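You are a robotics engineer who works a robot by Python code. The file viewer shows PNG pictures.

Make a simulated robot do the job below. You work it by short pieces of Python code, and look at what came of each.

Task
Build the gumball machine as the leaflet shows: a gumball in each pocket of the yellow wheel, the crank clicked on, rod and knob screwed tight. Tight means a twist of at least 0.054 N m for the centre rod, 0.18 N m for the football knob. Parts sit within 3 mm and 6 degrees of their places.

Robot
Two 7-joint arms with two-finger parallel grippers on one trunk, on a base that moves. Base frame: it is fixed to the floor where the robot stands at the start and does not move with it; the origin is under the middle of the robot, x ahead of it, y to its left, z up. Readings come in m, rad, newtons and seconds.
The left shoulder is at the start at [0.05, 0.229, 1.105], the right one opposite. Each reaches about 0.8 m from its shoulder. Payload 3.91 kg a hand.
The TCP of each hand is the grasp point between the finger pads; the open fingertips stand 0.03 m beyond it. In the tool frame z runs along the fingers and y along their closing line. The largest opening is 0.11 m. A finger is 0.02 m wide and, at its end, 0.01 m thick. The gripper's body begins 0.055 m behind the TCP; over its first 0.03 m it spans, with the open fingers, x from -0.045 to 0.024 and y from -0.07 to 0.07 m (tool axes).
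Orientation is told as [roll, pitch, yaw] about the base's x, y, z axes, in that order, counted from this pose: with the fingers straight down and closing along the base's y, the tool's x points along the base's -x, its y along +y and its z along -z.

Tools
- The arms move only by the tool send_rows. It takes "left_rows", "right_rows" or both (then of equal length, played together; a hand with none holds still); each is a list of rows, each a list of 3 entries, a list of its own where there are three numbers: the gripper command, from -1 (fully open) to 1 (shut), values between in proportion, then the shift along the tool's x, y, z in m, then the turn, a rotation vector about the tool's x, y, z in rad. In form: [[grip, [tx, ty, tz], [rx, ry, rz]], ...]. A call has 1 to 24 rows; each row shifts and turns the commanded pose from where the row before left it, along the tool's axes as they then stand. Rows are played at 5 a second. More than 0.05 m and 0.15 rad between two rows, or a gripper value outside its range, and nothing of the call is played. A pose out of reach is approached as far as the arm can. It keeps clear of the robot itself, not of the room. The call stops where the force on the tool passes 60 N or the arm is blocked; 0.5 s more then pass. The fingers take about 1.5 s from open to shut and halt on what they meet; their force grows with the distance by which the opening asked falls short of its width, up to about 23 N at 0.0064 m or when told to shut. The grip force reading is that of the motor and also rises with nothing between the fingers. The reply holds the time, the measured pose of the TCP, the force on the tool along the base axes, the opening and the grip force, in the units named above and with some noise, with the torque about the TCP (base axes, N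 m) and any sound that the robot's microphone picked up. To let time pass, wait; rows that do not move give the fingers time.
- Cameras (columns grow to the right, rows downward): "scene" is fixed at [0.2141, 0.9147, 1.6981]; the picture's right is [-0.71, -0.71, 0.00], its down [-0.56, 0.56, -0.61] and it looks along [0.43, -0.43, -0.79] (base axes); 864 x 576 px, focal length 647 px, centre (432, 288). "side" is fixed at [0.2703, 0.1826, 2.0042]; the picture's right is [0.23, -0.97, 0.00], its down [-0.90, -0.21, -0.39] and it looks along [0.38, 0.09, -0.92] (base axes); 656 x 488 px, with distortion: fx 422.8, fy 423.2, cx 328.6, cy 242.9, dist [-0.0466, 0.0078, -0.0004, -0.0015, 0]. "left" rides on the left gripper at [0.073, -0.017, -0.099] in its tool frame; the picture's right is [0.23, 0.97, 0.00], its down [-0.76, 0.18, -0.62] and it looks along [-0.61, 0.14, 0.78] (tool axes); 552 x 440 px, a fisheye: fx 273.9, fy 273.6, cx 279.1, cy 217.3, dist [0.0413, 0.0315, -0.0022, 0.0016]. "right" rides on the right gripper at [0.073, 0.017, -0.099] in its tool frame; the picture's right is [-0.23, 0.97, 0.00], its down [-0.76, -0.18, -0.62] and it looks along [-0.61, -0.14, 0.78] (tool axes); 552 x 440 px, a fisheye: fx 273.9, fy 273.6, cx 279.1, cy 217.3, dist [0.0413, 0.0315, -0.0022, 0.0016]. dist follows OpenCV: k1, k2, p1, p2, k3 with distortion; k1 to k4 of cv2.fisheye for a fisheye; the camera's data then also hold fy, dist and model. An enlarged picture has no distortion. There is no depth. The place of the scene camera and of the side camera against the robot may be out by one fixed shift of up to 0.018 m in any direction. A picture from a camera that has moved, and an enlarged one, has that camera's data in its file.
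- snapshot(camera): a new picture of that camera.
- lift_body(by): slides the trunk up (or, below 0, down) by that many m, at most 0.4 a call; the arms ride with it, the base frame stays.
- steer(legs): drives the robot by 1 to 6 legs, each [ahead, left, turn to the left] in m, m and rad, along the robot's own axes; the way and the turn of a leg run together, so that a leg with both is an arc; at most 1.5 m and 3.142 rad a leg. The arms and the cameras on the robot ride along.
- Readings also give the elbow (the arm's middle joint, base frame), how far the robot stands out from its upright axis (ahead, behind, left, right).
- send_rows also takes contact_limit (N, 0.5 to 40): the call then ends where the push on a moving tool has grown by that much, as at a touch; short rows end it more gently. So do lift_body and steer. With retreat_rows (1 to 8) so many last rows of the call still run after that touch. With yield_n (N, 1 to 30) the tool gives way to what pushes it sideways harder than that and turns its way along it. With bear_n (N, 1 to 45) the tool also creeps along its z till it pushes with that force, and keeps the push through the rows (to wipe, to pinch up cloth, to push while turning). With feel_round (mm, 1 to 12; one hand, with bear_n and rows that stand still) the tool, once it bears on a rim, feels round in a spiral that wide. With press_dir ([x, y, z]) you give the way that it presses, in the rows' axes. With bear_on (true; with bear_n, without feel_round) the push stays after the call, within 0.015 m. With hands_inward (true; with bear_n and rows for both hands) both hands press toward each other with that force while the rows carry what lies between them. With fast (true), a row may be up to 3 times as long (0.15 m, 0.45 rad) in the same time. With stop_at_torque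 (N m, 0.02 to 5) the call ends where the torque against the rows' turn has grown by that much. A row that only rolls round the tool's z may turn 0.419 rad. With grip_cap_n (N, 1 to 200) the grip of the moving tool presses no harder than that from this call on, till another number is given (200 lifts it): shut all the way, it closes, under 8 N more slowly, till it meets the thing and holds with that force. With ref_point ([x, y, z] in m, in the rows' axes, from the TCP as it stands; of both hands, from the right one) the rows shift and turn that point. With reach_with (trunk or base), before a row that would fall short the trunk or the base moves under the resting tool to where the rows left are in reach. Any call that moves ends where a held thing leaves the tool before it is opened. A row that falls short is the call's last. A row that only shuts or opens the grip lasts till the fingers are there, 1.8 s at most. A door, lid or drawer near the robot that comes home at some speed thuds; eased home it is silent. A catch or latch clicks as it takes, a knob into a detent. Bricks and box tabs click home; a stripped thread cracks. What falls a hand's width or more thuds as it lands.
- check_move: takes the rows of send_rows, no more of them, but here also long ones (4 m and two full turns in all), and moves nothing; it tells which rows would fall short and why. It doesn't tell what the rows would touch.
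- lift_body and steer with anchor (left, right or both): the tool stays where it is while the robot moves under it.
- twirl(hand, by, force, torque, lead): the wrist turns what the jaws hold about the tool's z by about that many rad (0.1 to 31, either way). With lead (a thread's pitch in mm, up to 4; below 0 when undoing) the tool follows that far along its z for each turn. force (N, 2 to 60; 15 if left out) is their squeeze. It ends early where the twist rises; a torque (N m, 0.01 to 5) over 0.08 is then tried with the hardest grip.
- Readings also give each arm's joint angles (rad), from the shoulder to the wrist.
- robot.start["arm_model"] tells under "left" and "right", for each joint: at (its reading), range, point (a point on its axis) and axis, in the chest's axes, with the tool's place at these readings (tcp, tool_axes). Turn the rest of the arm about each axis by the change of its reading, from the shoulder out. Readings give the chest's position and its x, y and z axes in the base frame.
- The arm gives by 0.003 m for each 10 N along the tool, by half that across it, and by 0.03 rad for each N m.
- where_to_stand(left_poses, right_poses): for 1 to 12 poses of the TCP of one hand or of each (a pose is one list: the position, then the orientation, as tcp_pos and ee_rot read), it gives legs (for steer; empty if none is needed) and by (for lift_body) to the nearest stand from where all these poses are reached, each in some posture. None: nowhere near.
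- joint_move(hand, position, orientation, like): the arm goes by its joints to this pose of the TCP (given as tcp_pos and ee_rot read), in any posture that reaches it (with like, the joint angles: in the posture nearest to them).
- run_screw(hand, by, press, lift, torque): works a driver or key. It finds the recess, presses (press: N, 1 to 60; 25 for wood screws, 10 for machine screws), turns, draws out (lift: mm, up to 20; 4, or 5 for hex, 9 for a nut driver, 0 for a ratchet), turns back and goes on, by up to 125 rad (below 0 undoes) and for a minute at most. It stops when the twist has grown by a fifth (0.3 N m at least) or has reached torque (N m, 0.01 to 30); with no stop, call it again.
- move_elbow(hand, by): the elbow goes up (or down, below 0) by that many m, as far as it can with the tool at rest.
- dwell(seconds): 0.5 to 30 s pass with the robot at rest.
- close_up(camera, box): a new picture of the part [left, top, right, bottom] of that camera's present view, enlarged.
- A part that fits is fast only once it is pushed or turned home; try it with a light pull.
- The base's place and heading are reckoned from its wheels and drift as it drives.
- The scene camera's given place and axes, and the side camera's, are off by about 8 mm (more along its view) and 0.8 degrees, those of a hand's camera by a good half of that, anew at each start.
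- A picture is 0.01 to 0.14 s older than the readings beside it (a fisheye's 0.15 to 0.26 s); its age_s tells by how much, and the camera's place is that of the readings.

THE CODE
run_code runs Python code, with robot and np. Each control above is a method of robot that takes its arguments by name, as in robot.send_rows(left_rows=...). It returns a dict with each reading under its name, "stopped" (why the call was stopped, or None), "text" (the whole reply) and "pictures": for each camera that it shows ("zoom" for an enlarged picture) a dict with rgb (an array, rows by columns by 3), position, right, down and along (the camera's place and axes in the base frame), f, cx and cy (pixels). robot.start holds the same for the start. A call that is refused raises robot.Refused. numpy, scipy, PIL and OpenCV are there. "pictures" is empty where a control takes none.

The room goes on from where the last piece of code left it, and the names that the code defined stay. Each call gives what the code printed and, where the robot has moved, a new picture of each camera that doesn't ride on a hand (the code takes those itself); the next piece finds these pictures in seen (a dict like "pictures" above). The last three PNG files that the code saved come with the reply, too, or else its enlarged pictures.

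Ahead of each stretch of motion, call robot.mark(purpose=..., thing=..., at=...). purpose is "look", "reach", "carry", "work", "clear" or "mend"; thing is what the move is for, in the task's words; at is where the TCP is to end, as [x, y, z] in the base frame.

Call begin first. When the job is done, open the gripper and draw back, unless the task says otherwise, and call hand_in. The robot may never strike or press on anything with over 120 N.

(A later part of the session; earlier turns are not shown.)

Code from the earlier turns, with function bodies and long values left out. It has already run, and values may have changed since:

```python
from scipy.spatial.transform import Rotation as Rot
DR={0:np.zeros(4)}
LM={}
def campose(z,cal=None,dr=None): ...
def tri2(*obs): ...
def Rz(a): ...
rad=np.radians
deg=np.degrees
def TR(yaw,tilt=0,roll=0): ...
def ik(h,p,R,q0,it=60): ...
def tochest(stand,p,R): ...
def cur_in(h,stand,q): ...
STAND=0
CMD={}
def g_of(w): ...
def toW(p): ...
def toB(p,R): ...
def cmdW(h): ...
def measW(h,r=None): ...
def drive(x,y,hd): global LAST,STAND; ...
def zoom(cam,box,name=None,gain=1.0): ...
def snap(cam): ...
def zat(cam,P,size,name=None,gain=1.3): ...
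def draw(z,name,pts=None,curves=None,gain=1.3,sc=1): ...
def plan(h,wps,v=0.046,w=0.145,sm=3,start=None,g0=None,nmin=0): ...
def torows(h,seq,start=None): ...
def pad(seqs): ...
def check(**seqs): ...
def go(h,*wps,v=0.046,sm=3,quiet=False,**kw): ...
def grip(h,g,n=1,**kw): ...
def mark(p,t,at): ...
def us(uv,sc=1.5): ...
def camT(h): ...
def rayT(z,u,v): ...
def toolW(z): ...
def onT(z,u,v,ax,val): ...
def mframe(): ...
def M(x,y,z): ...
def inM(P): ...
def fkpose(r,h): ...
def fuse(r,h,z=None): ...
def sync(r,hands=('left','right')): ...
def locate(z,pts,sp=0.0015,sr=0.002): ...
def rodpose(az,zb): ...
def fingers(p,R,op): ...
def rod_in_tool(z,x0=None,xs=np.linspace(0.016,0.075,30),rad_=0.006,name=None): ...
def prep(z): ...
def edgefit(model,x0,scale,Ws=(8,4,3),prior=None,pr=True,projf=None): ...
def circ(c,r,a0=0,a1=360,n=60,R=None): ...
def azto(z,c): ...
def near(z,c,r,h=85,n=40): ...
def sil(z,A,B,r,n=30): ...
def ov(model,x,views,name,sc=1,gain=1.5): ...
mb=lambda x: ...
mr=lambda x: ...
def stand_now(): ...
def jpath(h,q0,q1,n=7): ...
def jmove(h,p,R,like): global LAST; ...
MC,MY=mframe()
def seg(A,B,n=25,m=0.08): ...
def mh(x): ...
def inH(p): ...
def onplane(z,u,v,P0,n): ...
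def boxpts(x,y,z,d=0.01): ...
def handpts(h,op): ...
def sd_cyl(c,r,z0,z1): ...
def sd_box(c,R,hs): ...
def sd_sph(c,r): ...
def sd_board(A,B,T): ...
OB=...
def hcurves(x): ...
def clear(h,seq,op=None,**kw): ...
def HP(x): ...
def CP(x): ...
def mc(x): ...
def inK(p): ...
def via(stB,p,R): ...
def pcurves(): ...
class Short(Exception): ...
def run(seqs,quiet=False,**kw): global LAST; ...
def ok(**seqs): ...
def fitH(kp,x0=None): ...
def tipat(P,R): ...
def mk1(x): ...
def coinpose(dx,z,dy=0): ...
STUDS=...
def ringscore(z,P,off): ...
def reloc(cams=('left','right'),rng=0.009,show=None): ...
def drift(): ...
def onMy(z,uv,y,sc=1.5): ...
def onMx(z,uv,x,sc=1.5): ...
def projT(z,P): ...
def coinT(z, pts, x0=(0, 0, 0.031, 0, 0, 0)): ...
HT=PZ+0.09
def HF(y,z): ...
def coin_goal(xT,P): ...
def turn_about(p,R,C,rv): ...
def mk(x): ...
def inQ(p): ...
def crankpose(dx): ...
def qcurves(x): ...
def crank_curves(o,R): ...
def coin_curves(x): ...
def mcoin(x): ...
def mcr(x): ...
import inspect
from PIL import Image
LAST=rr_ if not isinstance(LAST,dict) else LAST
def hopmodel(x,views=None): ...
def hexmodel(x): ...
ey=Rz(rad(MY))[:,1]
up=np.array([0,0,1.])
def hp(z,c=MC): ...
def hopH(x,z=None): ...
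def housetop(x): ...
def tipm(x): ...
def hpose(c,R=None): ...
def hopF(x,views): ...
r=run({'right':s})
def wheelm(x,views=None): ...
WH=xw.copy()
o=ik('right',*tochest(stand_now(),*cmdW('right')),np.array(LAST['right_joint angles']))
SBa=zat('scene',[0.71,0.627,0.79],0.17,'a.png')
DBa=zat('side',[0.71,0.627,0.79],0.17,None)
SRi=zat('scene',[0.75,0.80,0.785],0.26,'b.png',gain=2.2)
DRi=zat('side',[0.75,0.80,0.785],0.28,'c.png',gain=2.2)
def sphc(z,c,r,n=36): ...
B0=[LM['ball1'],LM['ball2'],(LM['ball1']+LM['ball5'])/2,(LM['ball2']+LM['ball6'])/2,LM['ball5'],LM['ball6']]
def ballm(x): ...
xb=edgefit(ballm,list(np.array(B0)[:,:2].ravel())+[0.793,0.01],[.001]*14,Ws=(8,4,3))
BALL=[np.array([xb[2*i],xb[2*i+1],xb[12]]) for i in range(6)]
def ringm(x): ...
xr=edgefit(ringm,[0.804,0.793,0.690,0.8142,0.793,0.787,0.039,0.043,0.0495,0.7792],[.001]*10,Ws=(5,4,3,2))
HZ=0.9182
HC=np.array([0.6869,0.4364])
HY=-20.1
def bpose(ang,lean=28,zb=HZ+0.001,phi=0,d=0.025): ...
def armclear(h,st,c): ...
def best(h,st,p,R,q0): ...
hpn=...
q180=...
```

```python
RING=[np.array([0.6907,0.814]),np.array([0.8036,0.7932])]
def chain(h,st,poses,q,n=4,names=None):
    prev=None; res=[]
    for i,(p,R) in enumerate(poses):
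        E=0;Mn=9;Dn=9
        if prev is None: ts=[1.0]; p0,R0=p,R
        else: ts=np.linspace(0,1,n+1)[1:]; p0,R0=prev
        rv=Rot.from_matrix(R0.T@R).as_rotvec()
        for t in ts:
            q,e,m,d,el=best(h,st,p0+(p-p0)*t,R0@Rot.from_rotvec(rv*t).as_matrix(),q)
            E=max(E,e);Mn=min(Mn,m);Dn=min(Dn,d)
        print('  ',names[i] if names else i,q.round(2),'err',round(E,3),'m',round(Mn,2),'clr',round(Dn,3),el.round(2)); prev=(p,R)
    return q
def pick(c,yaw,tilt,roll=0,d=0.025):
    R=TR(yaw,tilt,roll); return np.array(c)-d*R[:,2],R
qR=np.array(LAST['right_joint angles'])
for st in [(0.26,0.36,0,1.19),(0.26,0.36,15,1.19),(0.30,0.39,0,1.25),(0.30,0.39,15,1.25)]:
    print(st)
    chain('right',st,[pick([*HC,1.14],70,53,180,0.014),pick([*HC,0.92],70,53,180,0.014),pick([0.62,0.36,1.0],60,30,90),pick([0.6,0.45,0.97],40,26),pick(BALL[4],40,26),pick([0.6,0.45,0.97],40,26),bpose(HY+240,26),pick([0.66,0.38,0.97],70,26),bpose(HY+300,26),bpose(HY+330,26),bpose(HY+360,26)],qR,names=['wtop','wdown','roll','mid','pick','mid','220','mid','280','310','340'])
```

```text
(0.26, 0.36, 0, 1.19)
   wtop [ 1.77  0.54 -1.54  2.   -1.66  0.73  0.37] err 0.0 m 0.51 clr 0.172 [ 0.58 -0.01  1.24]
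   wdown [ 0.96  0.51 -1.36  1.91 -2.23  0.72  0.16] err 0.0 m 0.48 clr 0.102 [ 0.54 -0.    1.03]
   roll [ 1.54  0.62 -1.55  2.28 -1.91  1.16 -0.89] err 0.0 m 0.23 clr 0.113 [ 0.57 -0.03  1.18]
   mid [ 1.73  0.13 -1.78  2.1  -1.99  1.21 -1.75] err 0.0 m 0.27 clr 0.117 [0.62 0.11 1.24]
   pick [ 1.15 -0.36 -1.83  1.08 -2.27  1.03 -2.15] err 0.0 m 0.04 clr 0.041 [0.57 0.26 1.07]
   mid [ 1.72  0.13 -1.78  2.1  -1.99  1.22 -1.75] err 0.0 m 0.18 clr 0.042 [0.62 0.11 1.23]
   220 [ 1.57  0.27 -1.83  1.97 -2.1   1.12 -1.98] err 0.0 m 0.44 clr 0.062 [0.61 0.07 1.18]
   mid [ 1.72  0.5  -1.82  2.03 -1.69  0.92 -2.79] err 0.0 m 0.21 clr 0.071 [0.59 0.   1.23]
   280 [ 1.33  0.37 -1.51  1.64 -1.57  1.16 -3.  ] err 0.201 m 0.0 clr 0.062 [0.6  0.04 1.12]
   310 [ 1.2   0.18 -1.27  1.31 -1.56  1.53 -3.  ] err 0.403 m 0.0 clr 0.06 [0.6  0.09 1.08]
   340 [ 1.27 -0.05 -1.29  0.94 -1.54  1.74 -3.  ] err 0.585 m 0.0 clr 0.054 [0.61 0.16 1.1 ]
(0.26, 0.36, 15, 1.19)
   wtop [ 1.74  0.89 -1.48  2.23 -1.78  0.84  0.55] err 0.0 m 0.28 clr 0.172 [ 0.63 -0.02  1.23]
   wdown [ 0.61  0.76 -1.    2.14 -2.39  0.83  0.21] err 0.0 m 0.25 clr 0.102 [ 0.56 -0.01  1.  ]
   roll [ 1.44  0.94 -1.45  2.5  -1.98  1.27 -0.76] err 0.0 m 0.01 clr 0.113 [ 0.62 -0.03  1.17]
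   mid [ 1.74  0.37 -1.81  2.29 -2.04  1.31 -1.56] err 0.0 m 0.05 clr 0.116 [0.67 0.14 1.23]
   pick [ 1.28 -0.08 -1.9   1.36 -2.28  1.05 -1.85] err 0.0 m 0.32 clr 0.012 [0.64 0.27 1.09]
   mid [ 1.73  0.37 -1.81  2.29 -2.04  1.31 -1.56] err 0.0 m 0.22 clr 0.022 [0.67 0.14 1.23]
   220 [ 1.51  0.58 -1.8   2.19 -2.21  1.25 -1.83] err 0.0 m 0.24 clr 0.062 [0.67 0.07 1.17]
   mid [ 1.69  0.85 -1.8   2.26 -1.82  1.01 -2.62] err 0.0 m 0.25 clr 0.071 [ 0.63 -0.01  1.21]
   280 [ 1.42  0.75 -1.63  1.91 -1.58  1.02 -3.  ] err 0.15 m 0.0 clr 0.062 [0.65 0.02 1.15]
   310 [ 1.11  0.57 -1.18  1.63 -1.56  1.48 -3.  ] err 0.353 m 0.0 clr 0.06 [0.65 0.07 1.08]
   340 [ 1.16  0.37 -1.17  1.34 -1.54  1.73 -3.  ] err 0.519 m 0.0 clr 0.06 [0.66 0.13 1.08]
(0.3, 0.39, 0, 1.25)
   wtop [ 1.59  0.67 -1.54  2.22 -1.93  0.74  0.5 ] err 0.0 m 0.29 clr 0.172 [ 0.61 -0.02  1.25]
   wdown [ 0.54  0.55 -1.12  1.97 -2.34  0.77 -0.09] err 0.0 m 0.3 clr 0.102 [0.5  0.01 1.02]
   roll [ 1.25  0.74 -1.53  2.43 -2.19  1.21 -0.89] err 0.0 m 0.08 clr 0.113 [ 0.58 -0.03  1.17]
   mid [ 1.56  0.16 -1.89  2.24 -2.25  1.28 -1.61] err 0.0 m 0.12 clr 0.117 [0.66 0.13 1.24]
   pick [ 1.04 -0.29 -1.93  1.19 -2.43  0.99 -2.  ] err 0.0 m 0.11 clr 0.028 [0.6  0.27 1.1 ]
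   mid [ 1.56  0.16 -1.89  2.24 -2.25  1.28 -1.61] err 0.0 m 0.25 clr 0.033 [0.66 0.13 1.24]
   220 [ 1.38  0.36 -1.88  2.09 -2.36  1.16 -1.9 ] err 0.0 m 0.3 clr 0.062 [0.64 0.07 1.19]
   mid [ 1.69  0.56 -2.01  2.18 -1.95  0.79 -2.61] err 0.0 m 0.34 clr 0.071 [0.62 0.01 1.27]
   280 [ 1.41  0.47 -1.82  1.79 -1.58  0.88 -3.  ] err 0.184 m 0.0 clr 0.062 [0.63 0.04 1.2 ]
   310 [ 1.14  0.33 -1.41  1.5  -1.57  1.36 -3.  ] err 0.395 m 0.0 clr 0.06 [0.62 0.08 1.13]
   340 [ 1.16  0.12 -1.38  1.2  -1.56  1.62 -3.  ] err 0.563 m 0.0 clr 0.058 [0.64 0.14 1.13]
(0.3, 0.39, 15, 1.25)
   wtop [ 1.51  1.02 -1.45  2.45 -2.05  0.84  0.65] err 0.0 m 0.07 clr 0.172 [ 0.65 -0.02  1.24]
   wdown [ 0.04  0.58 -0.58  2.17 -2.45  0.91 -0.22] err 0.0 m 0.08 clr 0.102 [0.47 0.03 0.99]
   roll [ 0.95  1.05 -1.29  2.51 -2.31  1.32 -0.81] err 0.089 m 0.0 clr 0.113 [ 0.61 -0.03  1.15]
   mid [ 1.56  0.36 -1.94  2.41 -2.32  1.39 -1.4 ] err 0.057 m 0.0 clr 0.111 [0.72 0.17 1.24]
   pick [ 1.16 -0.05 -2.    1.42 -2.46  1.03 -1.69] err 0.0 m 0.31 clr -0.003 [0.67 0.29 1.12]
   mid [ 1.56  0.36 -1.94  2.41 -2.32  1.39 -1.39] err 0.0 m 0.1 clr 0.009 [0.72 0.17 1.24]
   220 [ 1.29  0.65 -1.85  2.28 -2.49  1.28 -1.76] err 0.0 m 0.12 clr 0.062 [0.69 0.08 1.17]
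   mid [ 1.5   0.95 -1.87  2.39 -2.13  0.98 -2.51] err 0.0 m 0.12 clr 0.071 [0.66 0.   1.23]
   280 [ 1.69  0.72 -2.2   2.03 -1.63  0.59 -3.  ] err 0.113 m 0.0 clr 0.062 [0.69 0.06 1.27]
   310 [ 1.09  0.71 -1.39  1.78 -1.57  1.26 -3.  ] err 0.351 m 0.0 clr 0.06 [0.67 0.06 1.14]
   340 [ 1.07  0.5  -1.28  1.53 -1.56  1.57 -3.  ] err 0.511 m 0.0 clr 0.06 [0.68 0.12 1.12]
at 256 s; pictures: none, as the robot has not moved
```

```python
OB['hopper']=sd_cyl(HC,0.0495,HT,HZ); OB.pop('hopplate',None)
def bpose(ang,lean=26,roll=0,zb=None,phi=0,d=0.025):
    zb=zb or (HZ+(0.003 if lean<33 else 0.005))
    c=np.array([HC[0]+0.0276*np.cos(rad(ang)),HC[1]+0.0276*np.sin(rad(ang)),zb])
    R=TR(ang+180+phi,lean,roll); return c-d*R[:,2],R
def hclr(h,p,R,op=0.03,obs=('rod','housing','hopper','crank','plate','chassis','gumleaf')):
    o={}
    for k,v in handpts(h,op).items():
        for n in obs:
            d=float(OB[n](p+v@R.T).min())
            if d<0.03: o[(k,n)]=round(d,3)
    return o
for y,t in [(30,35),(45,35),(45,25),(55,30)]:
    print(y,t,hclr('right',*pick(BALL[4],y,t,180)),hclr('right',*pick(BALL[5],y,t,180)))
print(hclr('right',*bpose(HY+300,40,180)))
qL=np.array(LAST['left_joint angles'])
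for st in [(0.26,0.36,0,1.19),(0.27,0.37,0,1.26),(0.27,0.33,0,1.26)]:
    print(st)
    chain('right',st,[pick([*HC,1.14],70,53,180,0.014),pick([*HC,0.92],70,53,180,0.014),pick([0.62,0.37,1.0],55,40,180),pick([0.6,0.47,0.97],45,30,180),pick(BALL[4],45,30,180),pick(BALL[5],45,30,180),pick([0.6,0.47,0.97],45,35,180),bpose(HY+240,40,180),pick([0.66,0.38,0.97],70,40,180),bpose(HY+300,40,180)],qR,names=['wtop','wdown','back','mid','pick5','pick6','mid','220','mid','280'])
    chain('left',st,[pick(BALL[2],-30,20),bpose(HY+180),bpose(HY+120),bpose(HY+60),bpose(HY,24),pick(BALL[0],-140,10)],qL,names=['pick','160','100','40','340','pick'])
```

```text
30 35 {('body', 'housing'): 0.016, ('body', 'crank'): 0.008} {}
45 35 {('body', 'housing'): -0.002, ('body', 'hopper'): 0.019, ('body', 'crank'): 0.009} {('body', 'housing'): 0.027}
45 25 {('body', 'housing'): -0.002, ('body', 'hopper'): 0.019, ('body', 'crank'): 0.029} {}
55 30 {('body', 'housing'): -0.008, ('body', 'hopper'): 0.002, ('body', 'crank'): 0.027, ('wrist', 'housing'): 0.025, ('wrist', 'hopper'): 0.026} {('body', 'housing'): 0.022}
{('finger', 'rod'): 0.017, ('finger', 'housing'): 0.03, ('finger', 'hopper'): -0.005, ('cam', 'rod'): 0.023}
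(0.26, 0.36, 0, 1.19)
   wtop [ 1.77  0.54 -1.54  2.   -1.66  0.73  0.37] err 0.0 m 0.51 clr 0.172 [ 0.58 -0.01  1.24]
   wdown [ 0.96  0.51 -1.36  1.91 -2.23  0.72  0.16] err 0.0 m 0.48 clr 0.102 [ 0.54 -0.    1.03]
   back [ 1.35  0.65 -1.46  2.38 -2.21  1.18  0.82] err 0.0 m 0.13 clr 0.119 [ 0.56 -0.04  1.13]
   mid [ 1.66  0.11 -1.76  2.09 -2.09  1.21  1.33] err 0.0 m 0.18 clr 0.117 [0.62 0.12 1.22]
   pick5 [ 1.13 -0.31 -1.82  1.15 -2.35  0.97  0.96] err 0.0 m 0.09 clr 0.04 [0.57 0.24 1.06]
   pick6 [ 1.07 -0.4  -1.77  0.93 -2.36  0.95  0.85] err 0.05 m 0.0 clr 0.037 [0.55 0.27 1.05]
   mid [ 1.65  0.13 -1.78  2.15 -2.23  1.2   1.41] err 0.0 m 0.13 clr 0.048 [0.62 0.11 1.21]
   220 [ 1.41  0.37 -1.79  2.11 -2.51  1.14  1.28] err 0.0 m 0.35 clr 0.105 [0.6  0.04 1.14]
   mid [ 1.31  0.67 -1.48  2.13 -1.97  0.94  0.29] err 0.0 m 0.36 clr 0.112 [ 0.56 -0.05  1.13]
   280 [ 1.2   0.48 -1.4   1.66 -1.47  1.02 -0.71] err 0.0 m 0.48 clr 0.105 [0.58 0.01 1.09]
   pick [ 0.97  1.06 -1.48  1.88  1.   -0.93  0.42] err 0.0 m 0.63 clr 0.15 [0.45 0.85 1.1 ]
   160 [ 1.29  0.72 -1.57  2.27  0.86 -1.41  1.24] err 0.0 m 0.25 clr 0.062 [0.55 0.78 1.12]
   100 [ 1.2   0.87 -1.38  1.99  1.46 -1.15 -0.33] err 0.0 m 0.27 clr 0.056 [0.51 0.81 1.12]
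   40 [ 1.39  0.56 -1.54  1.45  1.88 -1.49 -1.58] err 0.0 m 0.52 clr 0.056 [0.58 0.74 1.14]
   340 [ 1.55  0.2  -1.78  1.2   1.88 -1.7  -2.51] err 0.0 m 0.31 clr 0.013 [0.62 0.63 1.18]
   pick [ 1.17  0.73 -1.52  1.33  1.5  -1.33 -1.86] err 0.0 m 0.4 clr 0.037 [0.53 0.78 1.09]
(0.27, 0.37, 0, 1.26)
   wtop [ 1.58  0.59 -1.57  2.08 -1.91  0.7   0.44] err 0.0 m 0.43 clr 0.172 [ 0.59 -0.01  1.26]
   wdown [ 0.68  0.49 -1.23  1.82 -2.29  0.69 -0.07] err 0.0 m 0.44 clr 0.102 [0.5  0.01 1.04]
   back [ 0.96  0.69 -1.37  2.37 -2.46  1.19  0.68] err 0.0 m 0.14 clr 0.119 [ 0.53 -0.04  1.12]
   mid [ 1.46  0.13 -1.85  2.09 -2.34  1.22  1.36] err 0.0 m 0.19 clr 0.117 [0.63 0.12 1.22]
   pick5 [ 0.98 -0.32 -1.89  1.01 -2.46  0.85  0.96] err 0.0 m 0.08 clr 0.044 [0.56 0.26 1.1 ]
   pick6 [ 0.91 -0.4  -1.83  0.77 -2.45  0.82  0.84] err 0.07 m 0.0 clr 0.038 [0.54 0.28 1.09]
   mid [ 1.44  0.15 -1.89  2.13 -2.48  1.21  1.43] err 0.0 m 0.14 clr 0.051 [0.63 0.11 1.21]
   220 [ 1.18  0.41 -1.81  2.05 -2.74  1.11  1.25] err 0.0 m 0.12 clr 0.105 [0.59 0.04 1.15]
   mid [ 1.04  0.69 -1.43  2.11 -2.15  0.91  0.2 ] err 0.0 m 0.21 clr 0.112 [ 0.54 -0.04  1.14]
   280 [ 1.04  0.49 -1.42  1.61 -1.55  0.96 -0.81] err 0.0 m 0.52 clr 0.105 [0.57 0.01 1.12]
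   pick [ 0.84  0.96 -1.51  1.75  0.86 -0.82  0.47] err 0.0 m 0.76 clr 0.15 [0.47 0.84 1.13]
   160 [ 0.96  0.67 -1.48  2.19  0.6  -1.42  1.16] err 0.0 m 0.32 clr 0.062 [0.53 0.78 1.11]
   100 [ 1.    0.82 -1.36  1.94  1.29 -1.07 -0.35] err 0.0 m 0.35 clr 0.056 [0.51 0.81 1.14]
   40 [ 1.22  0.52 -1.51  1.41  1.75 -1.42 -1.61] err 0.0 m 0.59 clr 0.056 [0.58 0.74 1.17]
   340 [ 1.39  0.16 -1.77  1.14  1.75 -1.63 -2.52] err 0.0 m 0.37 clr 0.018 [0.62 0.63 1.2 ]
   pick [ 1.01  0.65 -1.47  1.21  1.4  -1.24 -1.9 ] err 0.0 m 0.47 clr 0.037 [0.54 0.77 1.12]
(0.27, 0.33, 0, 1.26)
   wtop [ 1.58  0.45 -1.57  2.01 -1.98  0.72  0.53] err 0.0 m 0.5 clr 0.172 [ 0.61 -0.02  1.26]
   wdown [ 0.71  0.37 -1.27  1.75 -2.37  0.71  0.01] err 0.0 m 0.5 clr 0.102 [0.52 0.01 1.04]
   back [ 1.13  0.54 -1.54  2.3  -2.49  1.18  0.85] err 0.0 m 0.22 clr 0.119 [ 0.57 -0.04  1.14]
   mid [ 1.48 -0.   -1.85  1.97 -2.3   1.21  1.37] err 0.0 m 0.28 clr 0.117 [0.63 0.12 1.23]
   pick5 [ 0.91 -0.4  -1.83  0.77 -2.45  0.82  0.84] err 0.069 m 0.0 clr 0.028 [0.54 0.24 1.09]
   pick6 [ 0.87 -0.4  -1.8   0.59 -2.45  0.81  0.77] err 0.209 m 0.0 clr -0.007 [0.53 0.24 1.08]
   mid [ 1.47  0.01 -1.89  2.01 -2.43  1.2   1.46] err 0.0 m 0.01 clr 0.058 [0.63 0.12 1.22]
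   220 [ 1.29  0.24 -1.9   1.96 -2.69  1.09  1.38] err 0.0 m 0.17 clr 0.105 [0.61 0.05 1.17]
   mid [ 1.11  0.56 -1.51  2.05 -2.21  0.91  0.32] err 0.0 m 0.22 clr 0.112 [ 0.57 -0.05  1.14]
   280 [ 1.07  0.37 -1.45  1.55 -1.58  0.93 -0.75] err 0.0 m 0.57 clr 0.105 [0.58 0.01 1.12]
   pick [ 0.83  1.04 -1.5   1.72  0.95 -0.75  0.35] err 0.0 m 0.79 clr 0.15 [0.45 0.82 1.14]
   160 [ 0.88  0.81 -1.39  2.24  0.61 -1.37  1.06] err 0.0 m 0.28 clr 0.062 [0.5  0.77 1.12]
   100 [ 0.97  0.93 -1.32  1.95  1.35 -1.06 -0.46] err 0.0 m 0.31 clr 0.056 [0.49 0.8  1.15]
   40 [ 1.22  0.61 -1.51  1.44  1.76 -1.43 -1.68] err 0.0 m 0.58 clr 0.056 [0.57 0.72 1.17]
   340 [ 1.4   0.27 -1.78  1.23  1.74 -1.62 -2.54] err 0.0 m 0.38 clr 0.017 [0.62 0.62 1.2 ]
   pick [ 1.    0.71 -1.46  1.18  1.43 -1.24 -2.  ] err 0.0 m 0.47 clr 0.036 [0.53 0.75 1.13]
at 256 s; pictures: none, as the robot has not moved
```

```python
WC=np.array([WH[0],WH[1],0.812])
for st in [(0.30,0.15,0,1.19),(0.30,0.15,0,1.27),(0.27,0.17,0,1.25),(0.31,0.17,-8,1.26)]:
    print(st)
    y0=-5
    chain('right',st,[pick([0.74,0.12,1.02],50,53,180,0.014),pick([0.72,-0.25,0.98],15,53,180,0.014),pick(WC,y0,53,180,0.014),pick([0.70,-0.36,1.0],y0+5,53,180,0.014),pick([0.80,-0.05,1.1],30,53,180,0.014),pick([*HC,1.14],y0+72.3,53,180,0.014),pick([*HC,0.92],y0+72.3,53,180,0.014)],qR,names=['back','mid','wpick','up','mid','wtop','wdown'])
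    q=chain('left',st,[pick(BALL[2],-20,20),bpose(HY+180),bpose(HY+240),bpose(HY+300,25,phi=-15)],qL,names=['pick','160','220','280'])
    chain('left',st,[pick(BALL[2],-20,20),bpose(HY+120),bpose(HY+60),bpose(HY,24,phi=15),pick(BALL[0],-100,5),pick(BALL[1],-20,15),pick([*RING[0],0.787],35,45)],qL,names=['pick','100','40','340','pick0','pick1','ring'])
```

```text
(0.3, 0.15, 0, 1.19)
   back [ 1.23  0.83 -1.38  2.25 -2.32  0.88  0.69] err 0.0 m 0.26 clr 0.386 [ 0.56 -0.3   1.12]
   mid [ 1.09  1.82 -1.5   2.2  -2.13  0.29  0.49] err 0.0 m 0.13 clr 0.462 [ 0.3  -0.38  1.22]
   wpick [ 2.21  2.03 -2.57  1.7  -2.14  0.12  0.19] err 0.153 m 0.0 clr 0.552 [ 0.26 -0.36  1.1 ]
   up [ 1.19  1.97 -1.54  2.08 -1.91  0.3   0.37] err 0.0 m 0.02 clr 0.552 [ 0.26 -0.37  1.23]
   mid [ 1.31  1.21 -1.16  2.19 -1.99  0.93  0.55] err 0.0 m 0.25 clr 0.521 [ 0.48 -0.36  1.17]
   wtop [ 1.83 -0.15 -1.57  1.56 -1.92  0.78  0.8 ] err 0.0 m 0.25 clr 0.172 [ 0.64 -0.01  1.27]
   wdown [ 1.17 -0.15 -1.66  1.47 -2.55  0.73  0.75] err 0.0 m 0.25 clr 0.102 [ 0.63 -0.01  1.07]
   pick [ 0.89  1.46 -1.47  1.71  1.43 -0.66 -0.08] err 0.0 m 0.81 clr 0.139 [0.39 0.68 1.16]
   160 [ 0.8   1.57 -1.13  2.41  1.06 -0.97  0.63] err 0.0 m 0.1 clr 0.062 [0.37 0.69 1.18]
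   220 [ 1.39  1.08 -1.7   2.41  0.89 -1.65  2.06] err 0.0 m 0.04 clr 0.053 [0.51 0.64 1.16]
   280 [ 1.61  0.81 -1.87  2.07  1.3  -1.72  2.76] err 0.0 m 0.18 clr 0.005 [0.58 0.59 1.19]
   pick [ 0.89  1.46 -1.47  1.71  1.43 -0.66 -0.08] err 0.0 m 0.81 clr 0.139 [0.39 0.68 1.16]
   100 [ 0.88  1.45 -1.08  1.97  1.8  -1.15 -0.99] err 0.0 m 0.54 clr 0.062 [0.4  0.68 1.16]
   40 [ 1.4   1.08 -1.57  1.58  1.91 -1.59 -1.96] err 0.0 m 0.42 clr 0.052 [0.51 0.64 1.16]
   340 [ 1.57  0.85 -1.8   1.58  1.82 -1.68 -2.51] err 0.0 m 0.33 clr 0.009 [0.57 0.6  1.19]
   pick0 [ 1.01  1.15 -1.38  1.33  1.52 -1.21 -1.6 ] err 0.0 m 0.42 clr 0.03 [0.47 0.65 1.12]
   pick1 [ 0.72  1.3  -1.12  1.42  1.49 -0.92 -0.29] err 0.0 m 0.86 clr 0.146 [0.42 0.67 1.12]
   ring [ 0.19  1.52 -1.02  1.47  0.11 -0.36  1.89] err 0.0 m 1.0 clr 0.191 [0.37 0.69 1.16]
(0.3, 0.15, 0, 1.27)
   back [ 0.77  0.77 -1.15  2.17 -2.5   0.87  0.48] err 0.0 m 0.35 clr 0.386 [ 0.52 -0.28  1.11]
   mid [-0.46  0.72  0.44  2.08 -2.08  0.86 -0.28] err 0.0 m 0.24 clr 0.462 [ 0.27 -0.29  1.06]
   wpick [-0.4   0.58  0.43  1.41 -1.79  0.51 -0.82] err 0.0 m 0.56 clr 0.568 [ 0.27 -0.26  1.03]
   up [-0.44  0.63  0.7   1.98 -2.1   0.99 -0.29] err 0.0 m 0.53 clr 0.568 [ 0.26 -0.27  1.04]
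   mid [ 0.56  1.   -0.55  2.18 -2.23  1.03  0.37] err 0.0 m 0.28 clr 0.521 [ 0.46 -0.33  1.13]
   wtop [ 1.61 -0.15 -1.63  1.59 -2.18  0.78  0.86] err 0.0 m 0.25 clr 0.172 [ 0.65 -0.01  1.28]
   wdown [ 0.89 -0.16 -1.59  1.3  -2.68  0.63  0.56] err 0.0 m 0.18 clr 0.102 [ 0.59 -0.01  1.08]
   pick [ 0.75  1.3  -1.49  1.51  1.42 -0.5  -0.12] err 0.0 m 1.01 clr 0.139 [0.42 0.67 1.2 ]
   160 [ 0.57  1.45 -1.16  2.29  0.77 -0.84  0.71] err 0.0 m 0.23 clr 0.062 [0.39 0.68 1.23]
   220 [ 0.88  1.04 -1.44  2.29  0.59 -1.63  1.97] err 0.0 m 0.17 clr 0.057 [0.49 0.64 1.16]
   280 [ 1.2   0.79 -1.65  1.96  1.01 -1.76  2.7 ] err 0.0 m 0.25 clr 0.006 [0.57 0.59 1.19]
   pick [ 0.75  1.3  -1.49  1.51  1.42 -0.5  -0.12] err 0.0 m 1.01 clr 0.139 [0.42 0.67 1.2 ]
   100 [ 0.68  1.36 -1.08  1.87  1.7  -1.   -1.07] err 0.0 m 0.64 clr 0.062 [0.41 0.68 1.21]
   40 [ 1.14  1.01 -1.45  1.48  1.78 -1.5  -2.03] err 0.0 m 0.51 clr 0.052 [0.52 0.63 1.2 ]
   340 [ 1.35  0.81 -1.73  1.48  1.68 -1.59 -2.56] err 0.0 m 0.42 clr 0.015 [0.57 0.59 1.22]
   pick0 [ 0.83  1.01 -1.29  1.11  1.47 -1.09 -1.69] err 0.0 m 0.52 clr 0.03 [0.49 0.63 1.15]
   pick1 [ 0.54  1.13 -1.    1.21  1.44 -0.83 -0.39] err 0.0 m 0.96 clr 0.142 [0.44 0.65 1.15]
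   ring [-0.17  1.13 -0.4   1.2   0.24 -0.31  1.32] err 0.0 m 0.98 clr 0.191 [0.34 0.66 1.13]
(0.27, 0.17, 0, 1.25)
   back [ 1.01  0.84 -1.3   2.1  -2.35  0.75  0.49] err 0.0 m 0.41 clr 0.386 [ 0.51 -0.28  1.14]
   mid [-0.47  1.    0.36  1.98 -1.98  0.7  -0.15] err 0.0 m 0.32 clr 0.462 [ 0.26 -0.32  1.1 ]
   wpick [-0.36  0.77  0.28  1.35 -1.69  0.42 -0.72] err 0.0 m 0.64 clr 0.564 [ 0.26 -0.28  1.04]
   up [-0.42  0.82  0.64  1.88 -2.03  0.92 -0.21] err 0.0 m 0.63 clr 0.564 [ 0.25 -0.29  1.06]
   mid [ 0.72  1.04 -0.63  2.06 -2.1   0.99  0.29] err 0.0 m 0.4 clr 0.521 [ 0.44 -0.32  1.13]
   wtop [ 1.64 -0.08 -1.6   1.57 -2.06  0.75  0.73] err 0.0 m 0.32 clr 0.172 [ 0.63 -0.01  1.27]
   wdown [ 0.98 -0.1  -1.58  1.33 -2.55  0.62  0.5 ] err 0.0 m 0.3 clr 0.102 [ 0.57 -0.01  1.08]
   pick [ 0.83  1.26 -1.48  1.52  1.37 -0.6  -0.05] err 0.0 m 1.0 clr 0.139 [0.4  0.69 1.17]
   160 [ 0.7   1.35 -1.16  2.26  0.86 -0.97  0.68] err 0.0 m 0.26 clr 0.062 [0.38 0.7  1.19]
   220 [ 1.14  0.95 -1.61  2.22  0.73 -1.62  2.03] err 0.0 m 0.22 clr 0.055 [0.5  0.64 1.17]
   280 [ 1.35  0.7  -1.74  1.86  1.13 -1.72  2.7 ] err 0.0 m 0.28 clr 0.008 [0.56 0.58 1.19]
   pick [ 0.83  1.26 -1.48  1.52  1.37 -0.6  -0.05] err 0.0 m 1.0 clr 0.139 [0.4  0.69 1.17]
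   100 [ 0.8   1.27 -1.09  1.83  1.68 -1.09 -0.99] err 0.0 m 0.68 clr 0.062 [0.4  0.69 1.18]
   40 [ 1.25  0.92 -1.51  1.39  1.83 -1.53 -2.02] err 0.0 m 0.48 clr 0.052 [0.51 0.63 1.19]
   340 [ 1.41  0.7  -1.74  1.37  1.73 -1.63 -2.57] err 0.0 m 0.38 clr 0.011 [0.57 0.58 1.21]
   pick0 [ 0.93  0.94 -1.33  1.07  1.47 -1.15 -1.66] err 0.0 m 0.48 clr 0.028 [0.48 0.64 1.14]
   pick1 [ 0.66  1.09 -1.05  1.21  1.4  -0.89 -0.32] err 0.0 m 0.9 clr 0.144 [0.43 0.67 1.13]
   ring [-0.01  1.2  -0.59  1.27  0.24 -0.4   1.43] err 0.0 m 1.14 clr 0.191 [0.34 0.68 1.13]
(0.31, 0.17, -8, 1.26)
   back [ 0.95  0.7  -1.3   2.12 -2.39  0.81  0.44] err 0.0 m 0.4 clr 0.386 [ 0.51 -0.28  1.12]
   mid [-0.33  1.28 -0.02  2.   -2.02  0.45  0.05] err 0.0 m 0.31 clr 0.462 [ 0.28 -0.36  1.17]
   wpick [-0.23  1.01 -0.2   1.35 -1.35  0.18 -0.8 ] err 0.0 m 0.63 clr 0.566 [ 0.27 -0.32  1.09]
   up [ 0.03  1.76 -0.67  1.9  -0.09 -0.1  -1.42] err 0.0 m 0.62 clr 0.566 [ 0.3  -0.37  1.31]
   mid [-0.85  2.37  0.52  2.09  0.37 -0.24 -1.5 ] err 0.0 m 0.2 clr 0.521 [ 0.48 -0.3   1.4 ]
   wtop [-1.15  2.57  1.34  2.06  0.69 -0.7  -1.68] err 0.547 m 0.0 clr 0.392 [ 0.55 -0.25  1.37]
   wdown [-1.15  2.57  0.99  2.2  -0.07 -1.04 -1.21] err 0.762 m 0.0 clr 0.39 [ 0.55 -0.25  1.36]
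   pick [ 0.64  1.5  -1.53  1.68  1.28 -0.35  0.14] err 0.0 m 0.83 clr 0.139 [0.46 0.69 1.23]
   160 [ 0.45  1.66 -1.19  2.44  0.58 -0.76  1.01] err 0.0 m 0.08 clr 0.062 [0.44 0.7  1.27]
   220 [ 0.77  1.16 -1.38  2.43  0.57 -1.69  2.11] err 0.0 m 0.02 clr 0.05 [0.53 0.65 1.16]
   280 [ 1.13  0.94 -1.58  2.12  1.02 -1.81  2.83] err 0.0 m 0.15 clr -0.005 [0.6  0.6  1.18]
   pick [ 0.64  1.5  -1.53  1.68  1.28 -0.35  0.14] err 0.0 m 0.83 clr 0.139 [0.46 0.69 1.23]
   100 [ 0.59  1.62 -1.14  2.04  1.78 -0.79 -1.03] err 0.0 m 0.47 clr 0.062 [0.44 0.7  1.26]
   40 [ 0.91  1.24 -1.22  1.7   1.77 -1.47 -1.93] err 0.0 m 0.54 clr 0.056 [0.53 0.66 1.19]
   340 [ 1.32  1.03 -1.69  1.7   1.67 -1.57 -2.43] err 0.0 m 0.44 clr 0.023 [0.6  0.62 1.21]
   pick0 [ 0.69  1.26 -1.27  1.36  1.52 -0.98 -1.56] err 0.0 m 0.55 clr 0.038 [0.51 0.67 1.18]
   pick1 [ 0.36  1.39 -1.05  1.43  1.54 -0.62 -0.24] err 0.0 m 1.08 clr 0.148 [0.47 0.68 1.19]
   ring [-0.73  1.25 -0.1   1.37 -0.21 -0.35  2.03] err 0.0 m 0.42 clr 0.191 [0.38 0.69 1.17]
at 256 s; pictures: none, as the robot has not moved
```

```python
for st in [(0.26,0.17,0,1.186)]:
    print(st)
    y0=8
    chain('right',st,[pick([0.74,0.12,1.02],50,53,180,0.014),pick([0.70,-0.25,0.96],20,53,180,0.014),pick(WC,y0,53,180,0.014),pick([0.70,-0.36,1.0],y0+5,53,180,0.014),pick([0.77,-0.05,1.1],38,53,180,0.014),pick([*HC,1.14],y0+72.3,53,180,0.014),pick([*HC,0.92],y0+72.3,53,180,0.014)],qR,names=['back','mid','wpick','up','mid','wtop','wdown'])
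    q=chain('left',st,[pick(BALL[2],-20,20),bpose(HY+180),bpose(HY+240),bpose(HY+300,25,phi=-15)],qL,names=['pick','160','220','280'])
    chain('left',st,[pick(BALL[2],-20,20),bpose(HY+120),bpose(HY+60),bpose(HY,24,phi=15),pick(BALL[0],-100,5),pick(BALL[1],-20,15),pick([*RING[0],0.787],35,45)],qL,names=['pick','100','40','340','pick0','pick1','ring'])
print(hclr('right',*pick(WC,8,53,180,0.014),op=0.06,obs=('windows','busleaf','table')))
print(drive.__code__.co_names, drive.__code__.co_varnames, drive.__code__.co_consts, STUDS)
```

```text
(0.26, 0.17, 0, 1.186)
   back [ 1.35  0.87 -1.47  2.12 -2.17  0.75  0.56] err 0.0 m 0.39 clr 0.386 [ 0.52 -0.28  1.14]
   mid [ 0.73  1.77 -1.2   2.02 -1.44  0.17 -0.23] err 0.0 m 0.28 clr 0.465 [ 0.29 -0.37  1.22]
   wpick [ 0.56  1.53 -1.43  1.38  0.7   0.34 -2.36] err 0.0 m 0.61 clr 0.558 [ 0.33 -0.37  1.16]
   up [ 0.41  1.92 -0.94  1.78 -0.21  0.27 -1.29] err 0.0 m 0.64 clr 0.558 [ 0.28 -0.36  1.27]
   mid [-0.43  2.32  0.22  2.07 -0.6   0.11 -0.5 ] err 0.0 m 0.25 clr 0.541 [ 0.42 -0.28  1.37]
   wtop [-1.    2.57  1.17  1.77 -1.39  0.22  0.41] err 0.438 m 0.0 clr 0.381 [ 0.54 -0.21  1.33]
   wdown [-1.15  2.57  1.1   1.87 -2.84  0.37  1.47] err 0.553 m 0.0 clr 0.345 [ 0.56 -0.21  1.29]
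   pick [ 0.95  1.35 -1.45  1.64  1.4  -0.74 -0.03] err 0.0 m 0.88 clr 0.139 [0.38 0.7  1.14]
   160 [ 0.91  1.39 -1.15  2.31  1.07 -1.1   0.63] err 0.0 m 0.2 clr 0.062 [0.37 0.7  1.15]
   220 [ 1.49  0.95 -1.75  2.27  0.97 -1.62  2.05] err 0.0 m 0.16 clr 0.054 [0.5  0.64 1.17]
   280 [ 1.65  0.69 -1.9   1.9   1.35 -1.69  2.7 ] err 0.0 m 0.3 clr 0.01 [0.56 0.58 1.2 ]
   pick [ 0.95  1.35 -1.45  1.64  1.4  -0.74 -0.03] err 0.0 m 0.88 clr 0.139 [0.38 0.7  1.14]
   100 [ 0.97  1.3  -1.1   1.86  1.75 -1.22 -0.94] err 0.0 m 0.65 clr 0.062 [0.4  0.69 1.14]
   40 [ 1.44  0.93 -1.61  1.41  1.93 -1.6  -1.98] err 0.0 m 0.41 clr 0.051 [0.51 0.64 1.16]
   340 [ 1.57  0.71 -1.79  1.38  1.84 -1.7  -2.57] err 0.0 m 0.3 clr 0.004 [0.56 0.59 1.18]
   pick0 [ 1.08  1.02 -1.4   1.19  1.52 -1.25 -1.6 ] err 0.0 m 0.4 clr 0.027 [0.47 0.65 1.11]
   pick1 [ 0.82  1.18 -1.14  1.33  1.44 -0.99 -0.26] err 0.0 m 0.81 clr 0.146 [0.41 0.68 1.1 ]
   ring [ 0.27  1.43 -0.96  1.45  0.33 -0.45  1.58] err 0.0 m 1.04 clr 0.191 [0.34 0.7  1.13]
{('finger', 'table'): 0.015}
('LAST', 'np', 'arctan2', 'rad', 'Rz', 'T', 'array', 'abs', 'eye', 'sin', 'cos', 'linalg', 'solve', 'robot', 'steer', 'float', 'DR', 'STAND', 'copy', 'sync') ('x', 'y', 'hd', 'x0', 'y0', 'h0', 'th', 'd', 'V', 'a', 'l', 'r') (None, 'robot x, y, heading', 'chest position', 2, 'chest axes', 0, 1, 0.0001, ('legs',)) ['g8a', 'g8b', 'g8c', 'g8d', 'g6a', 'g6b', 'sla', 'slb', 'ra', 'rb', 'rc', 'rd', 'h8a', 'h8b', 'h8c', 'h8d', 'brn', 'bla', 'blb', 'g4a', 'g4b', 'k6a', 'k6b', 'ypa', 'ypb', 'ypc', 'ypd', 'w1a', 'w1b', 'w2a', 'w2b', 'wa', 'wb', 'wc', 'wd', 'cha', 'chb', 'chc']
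at 256 s; pictures: none, as the robot has not moved
```

```python
def chk_long(h,poses,st=None,n=2):
    seq=[]
    prev=cmdW(h)
    for (p,R) in poses:
        if st is not None: p,R=via(st,p,R)
        rv=Rot.from_matrix(prev[1].T@R).as_rotvec()
        for t in np.linspace(0,1,n+1)[1:]:
            pb,Rb=toB(prev[0]+(p-prev[0])*t,prev[1]@Rot.from_rotvec(rv*t).as_matrix()); seq.append((pb,Rb,0))
        prev=(p,R)
    rows=[];p0,R0=CMD[h][:2]
    for p,R,g in seq:
        rows.append([g,(R0.T@(p-p0)).tolist(),Rot.from_matrix(R0.T@R).as_rotvec().tolist()]); p0,R0=p,R
    r=robot.check_move(**{h+'_rows':rows}); print(r['text'][:420]); return r
print(via((0.26,0.17,0,1.186),np.array([0.6,0,1.]),np.eye(3)))
for stB in [(0.26,0.17,0,stand_now()[3])]:
  for y0 in (-5,8,15):
    print(y0)
    chk_long('right',[pick([0.74,0.12,1.0],50,53,180,0.014),pick([0.70,-0.25,0.96],20,53,180,0.014),pick(WC,y0,53,180,0.014),pick([0.70,-0.36,1.0],y0+5,53,180,0.014),pick([0.77,-0.05,1.1],38,53,180,0.014),pick([*HC,1.14],y0+72.3,53,180,0.014),pick([*HC,0.92],y0+72.3,53,180,0.014)],stB,n=3)
```

```text
(array([0.5126, 0.1194, 1.    ]), array([[ 0.9994,  0.0335,  0.    ],
       [-0.0335,  0.9994,  0.    ],
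       [ 0.    ,  0.    ,  1.    ]]))
-5
every row is in reach
8
every row is in reach
15
every row is in reach
at 256 s; pictures: scene, side
```

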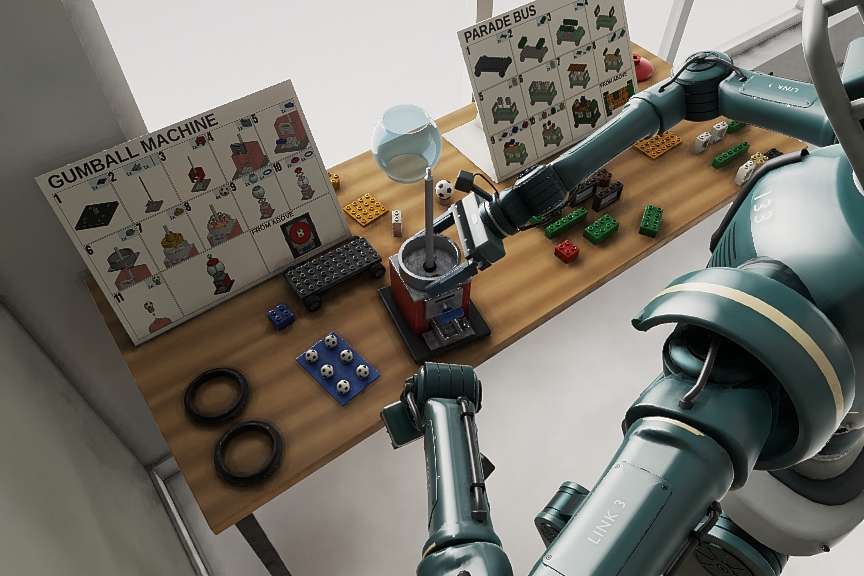

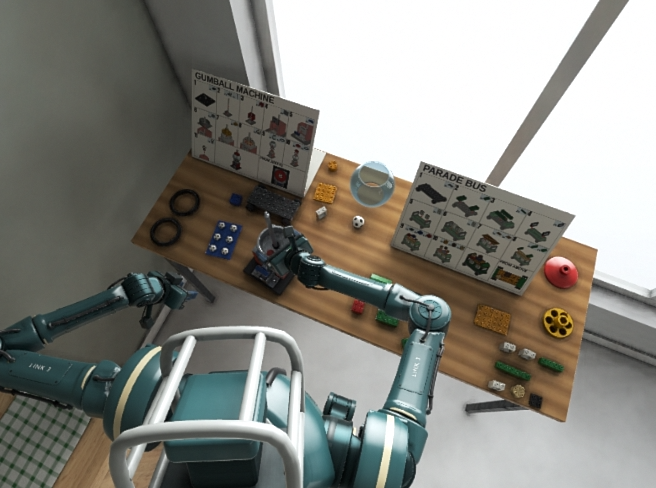

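```python
stB=(0.26,0.17,0,stand_now()[3])
chk_long('left',[pick([0.66,0.66,0.9],-20,20),pick(BALL[2],-20,20),pick([0.64,0.52,0.97],-20,24),bpose(HY+180),bpose(HY+240),bpose(HY+300,25,phi=-15),bpose(HY+180),bpose(HY+120),bpose(HY+60),bpose(HY,24,phi=15),pick(BALL[0],-100,5),pick([*RING[0],0.787],35,45)],stB,n=2)
sync(r)
pR,RR=cmdW('right'); pL,RL=cmdW('left')
Y0=8
pW,RW=pick(WC,Y0,53,180,0.014)
hov=via(stB,pW-0.055*RW[:,2]+0.035*up,RW)
g2=g_of(0.06)
hz=np.array([RR[0,2],RR[1,2],0]); hz/=np.linalg.norm(hz)
sR=plan('right',[(pR-0.05*RR[:,2]+0.008*up,RR,-1,0.018),(pR-0.085*RR[:,2]+0.012*up-0.02*ey,RR,-1,0.035),(np.array([0.61,0.10,0.97]),TR(40,53,180),-0.6),(np.array([0.57,-0.16,0.93]),TR(15,53,180),g2),(*hov,g2,0.035)],g0=-1,w=0.12)
hovL=via(stB,*pick([0.645,0.665,0.885],-20,20))
sL=plan('left',[(*hovL,g_of(0.034),0.02)])
clear('right',sR); clear('left',sL)
ok(left=sL,right=sR)
mark('clear','hopper',pR-0.085*RR[:,2])
grip('right',-1)
mark('reach','yellow wheel',pW)
r=run({'left':sL,'right':sR})
sync(r)
S27=zat('scene',M(0,0,0.87),0.24,'a.png'); D27=zat('side',M(0,0,0.89),0.19,'b.png')
```

```text
every row is in reach
right 23 rows; near: {('finger', 'hopper'): (0.004, 0), ('finger', 'housing'): (0.01, 0)} | ik err 0.0 q [-0.11  1.85 -0.96  1.6  -2.04 -0.5   0.56]
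left 11 rows; near: {} | ik err 0.0 q [ 1.08  1.69 -1.46  1.82  1.63 -0.86 -0.26]
23 rows: every row is in reach
t 257.8 stopped: None
  right W [0.6808 0.4253 0.9161] F [-0.4, 0.7, 0.2] T [0.02, 0.0, 0.04] open 0.1102 gf 0.1  dcmd mm [ 0.4 -0.3 -0.2] rot [-0.001  0.001  0.003]
     q [1.312, 0.19, -1.758, 1.546, -2.498, 0.56, 0.862] elb [0.512, 0.0143, 1.1053]
  TEXT: right joints allow a turn about the tool's z of: [3.142, -4.712]
t 262.8 stopped: None
  left W [0.5701 0.7851 0.9077] F [0.0, 0.3, -0.6] T [-0.01, -0.02, -0.03] open 0.0348 gf 0.0  dcmd mm [-1.8 -0.6 -0.8] rot [-0.001 -0.001  0.005]
     q [1.197, 1.691, -1.562, 1.822, 1.614, -0.866, -0.25] elb [0.2321, 0.833, 1.1943]
  right W [ 0.5229 -0.2993  0.8899] F [0.9, -0.1, -0.3] T [-0.02, 0.01, 0.0] open 0.0599 gf 0.1  dcmd mm [-1.  -0.6  1.4] rot [-0.     0.008  0.004]
     q [1.941, 1.953, -2.37, 1.6, -0.808, 0.4, -1.14] elb [0.1161, -0.2252, 1.1356]
  TEXT: left joints allow a turn about the tool's z of: [2.618, -3.142] | right joints allow a turn about the tool's z of: [5.411, -2.094]
at 263 s; pictures: scene, side, a.png, b.png
```

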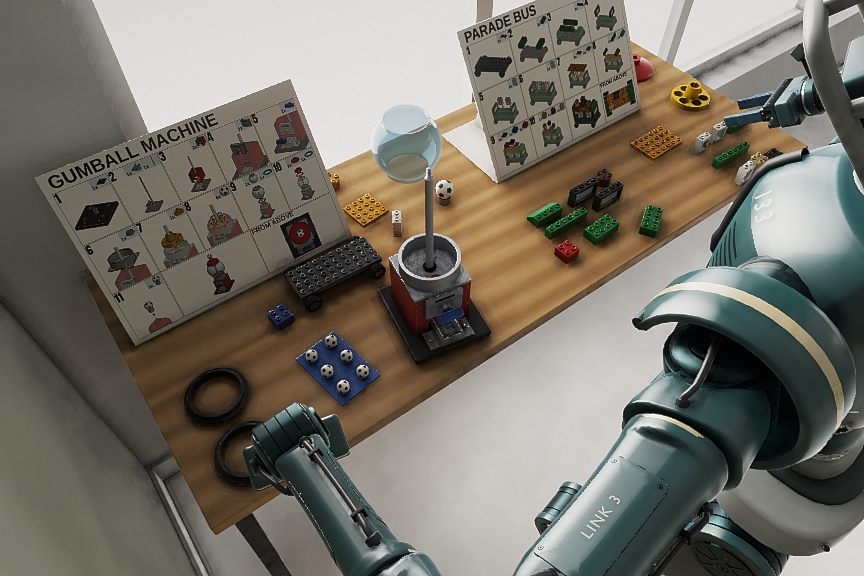

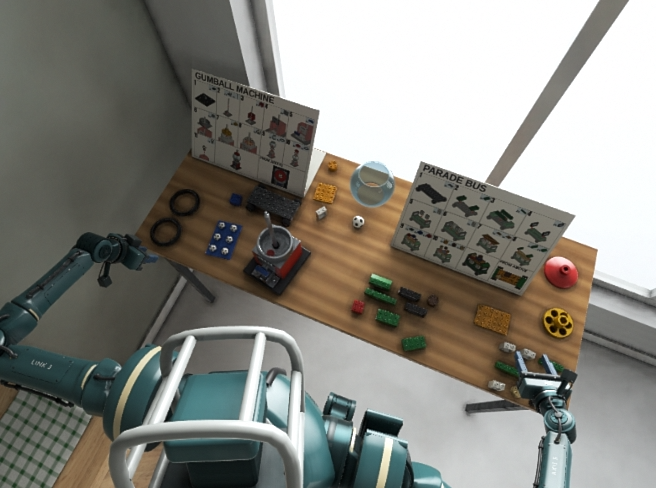

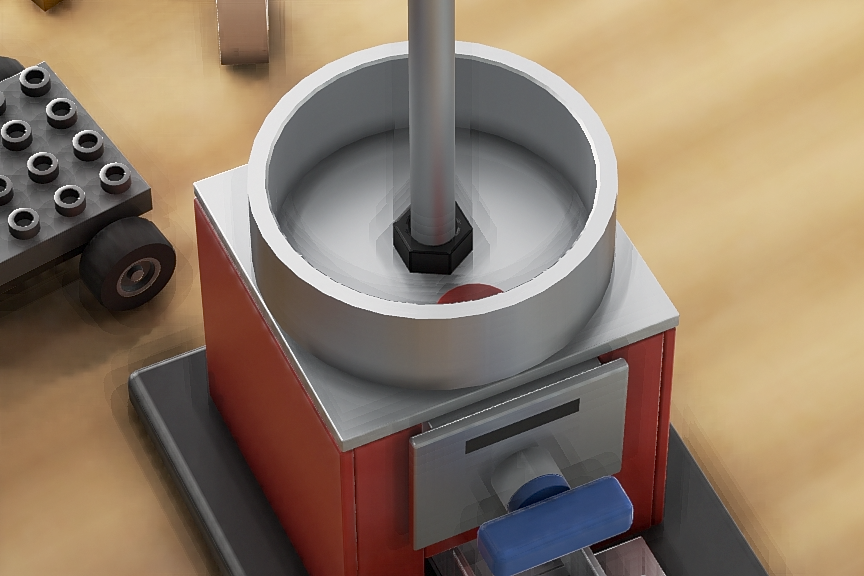

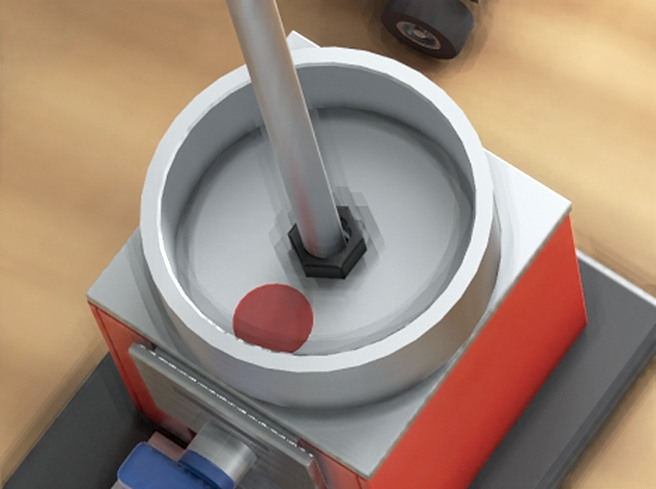

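```python
zs=zoom('scene',[500,440,680,560],'a.png',gain=1.8); zd=zoom('side',[300,370,460,488],'b.png',gain=1.5)
print(LAST['stands out'])
xf=edgefit(lambda x:hopF(x,[S27,D27]),[MC[0],MC[1],MY,HZ,0,0],[.001,.001,1,.001,1,1],Ws=(6,4,3,2))
```

```text
[0.403, 0.295, 0.589, 0.66]
fit [  0.687    0.4364 -20.0651   0.9182  -0.0911  -0.154 ] med 0.31 n 410
at 263 s; pictures: a.png, b.png
```

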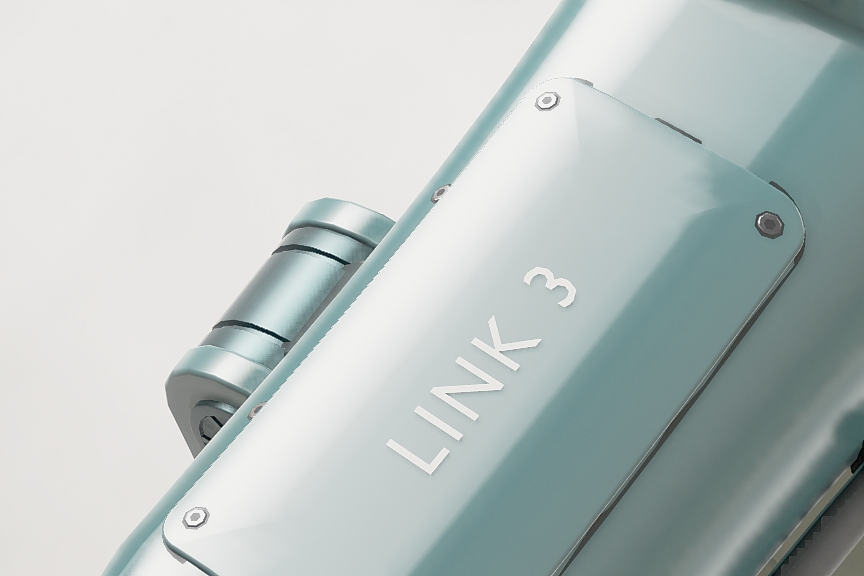

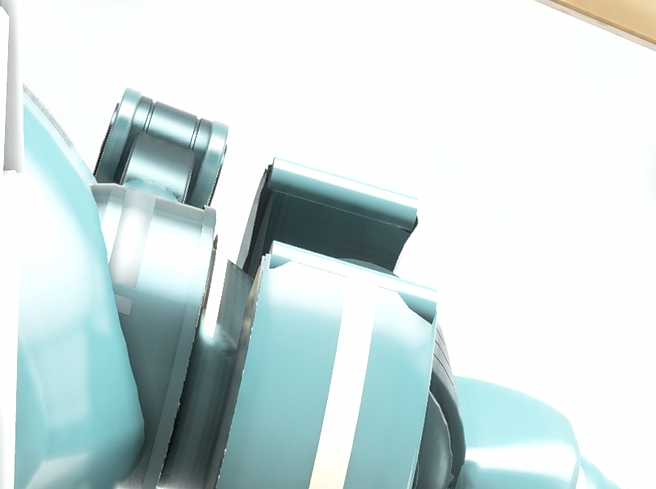

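```python
mark('reach','yellow wheel',pW)
pb,_=toB([0.26,0.17,0],np.eye(3))
r=drive(pb[0],pb[1],0-deg(DR[STAND][3]))
print(LAST['stopped'],stand_now(),STAND)
reloc()
print(stand_now(),DR[STAND])
HR=snap('right'); HL=snap('left')
Image.fromarray(np.hstack([HL['rgb'],HR['rgb']])).save('hands.png')
```

```text
None (np.float64(0.26009917076571265), np.float64(0.16972859265352483), np.float64(-0.04794482067956618), np.float64(1.1878763352641488)) 5
3 of 3 [('r', 'ypa', [-0.4, 1.0]), ('r', 'ypb', [0.2, 0.5]), ('r', 'ypc', [-0.6, 1.0])]
drift [0.0017 0.0091 0.0002 0.0049] -> [0.0012 0.0083 0.0002 0.006 ] rms mm 0.29
(np.float64(0.2599197610603554), np.float64(0.16840156998355438), np.float64(0.01695022059737487), np.float64(1.1879226788928607)) [0.0012 0.0083 0.0002 0.006 ]
at 265 s; pictures: scene, side, a.png, hands.png
```

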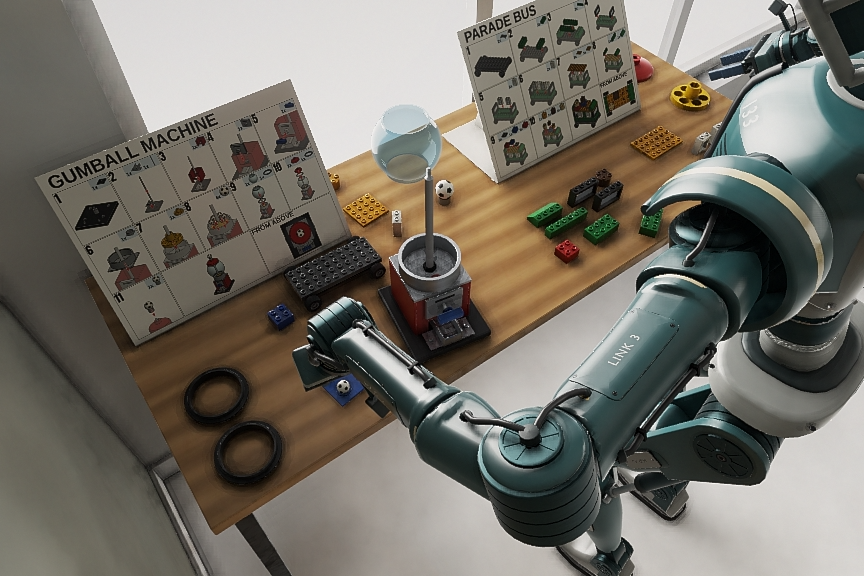

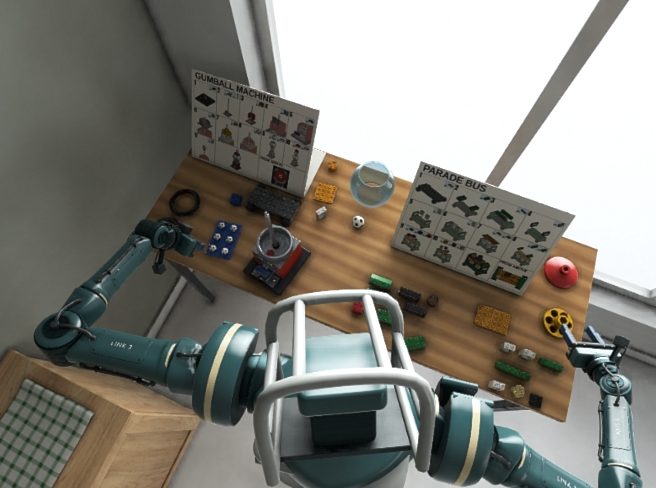

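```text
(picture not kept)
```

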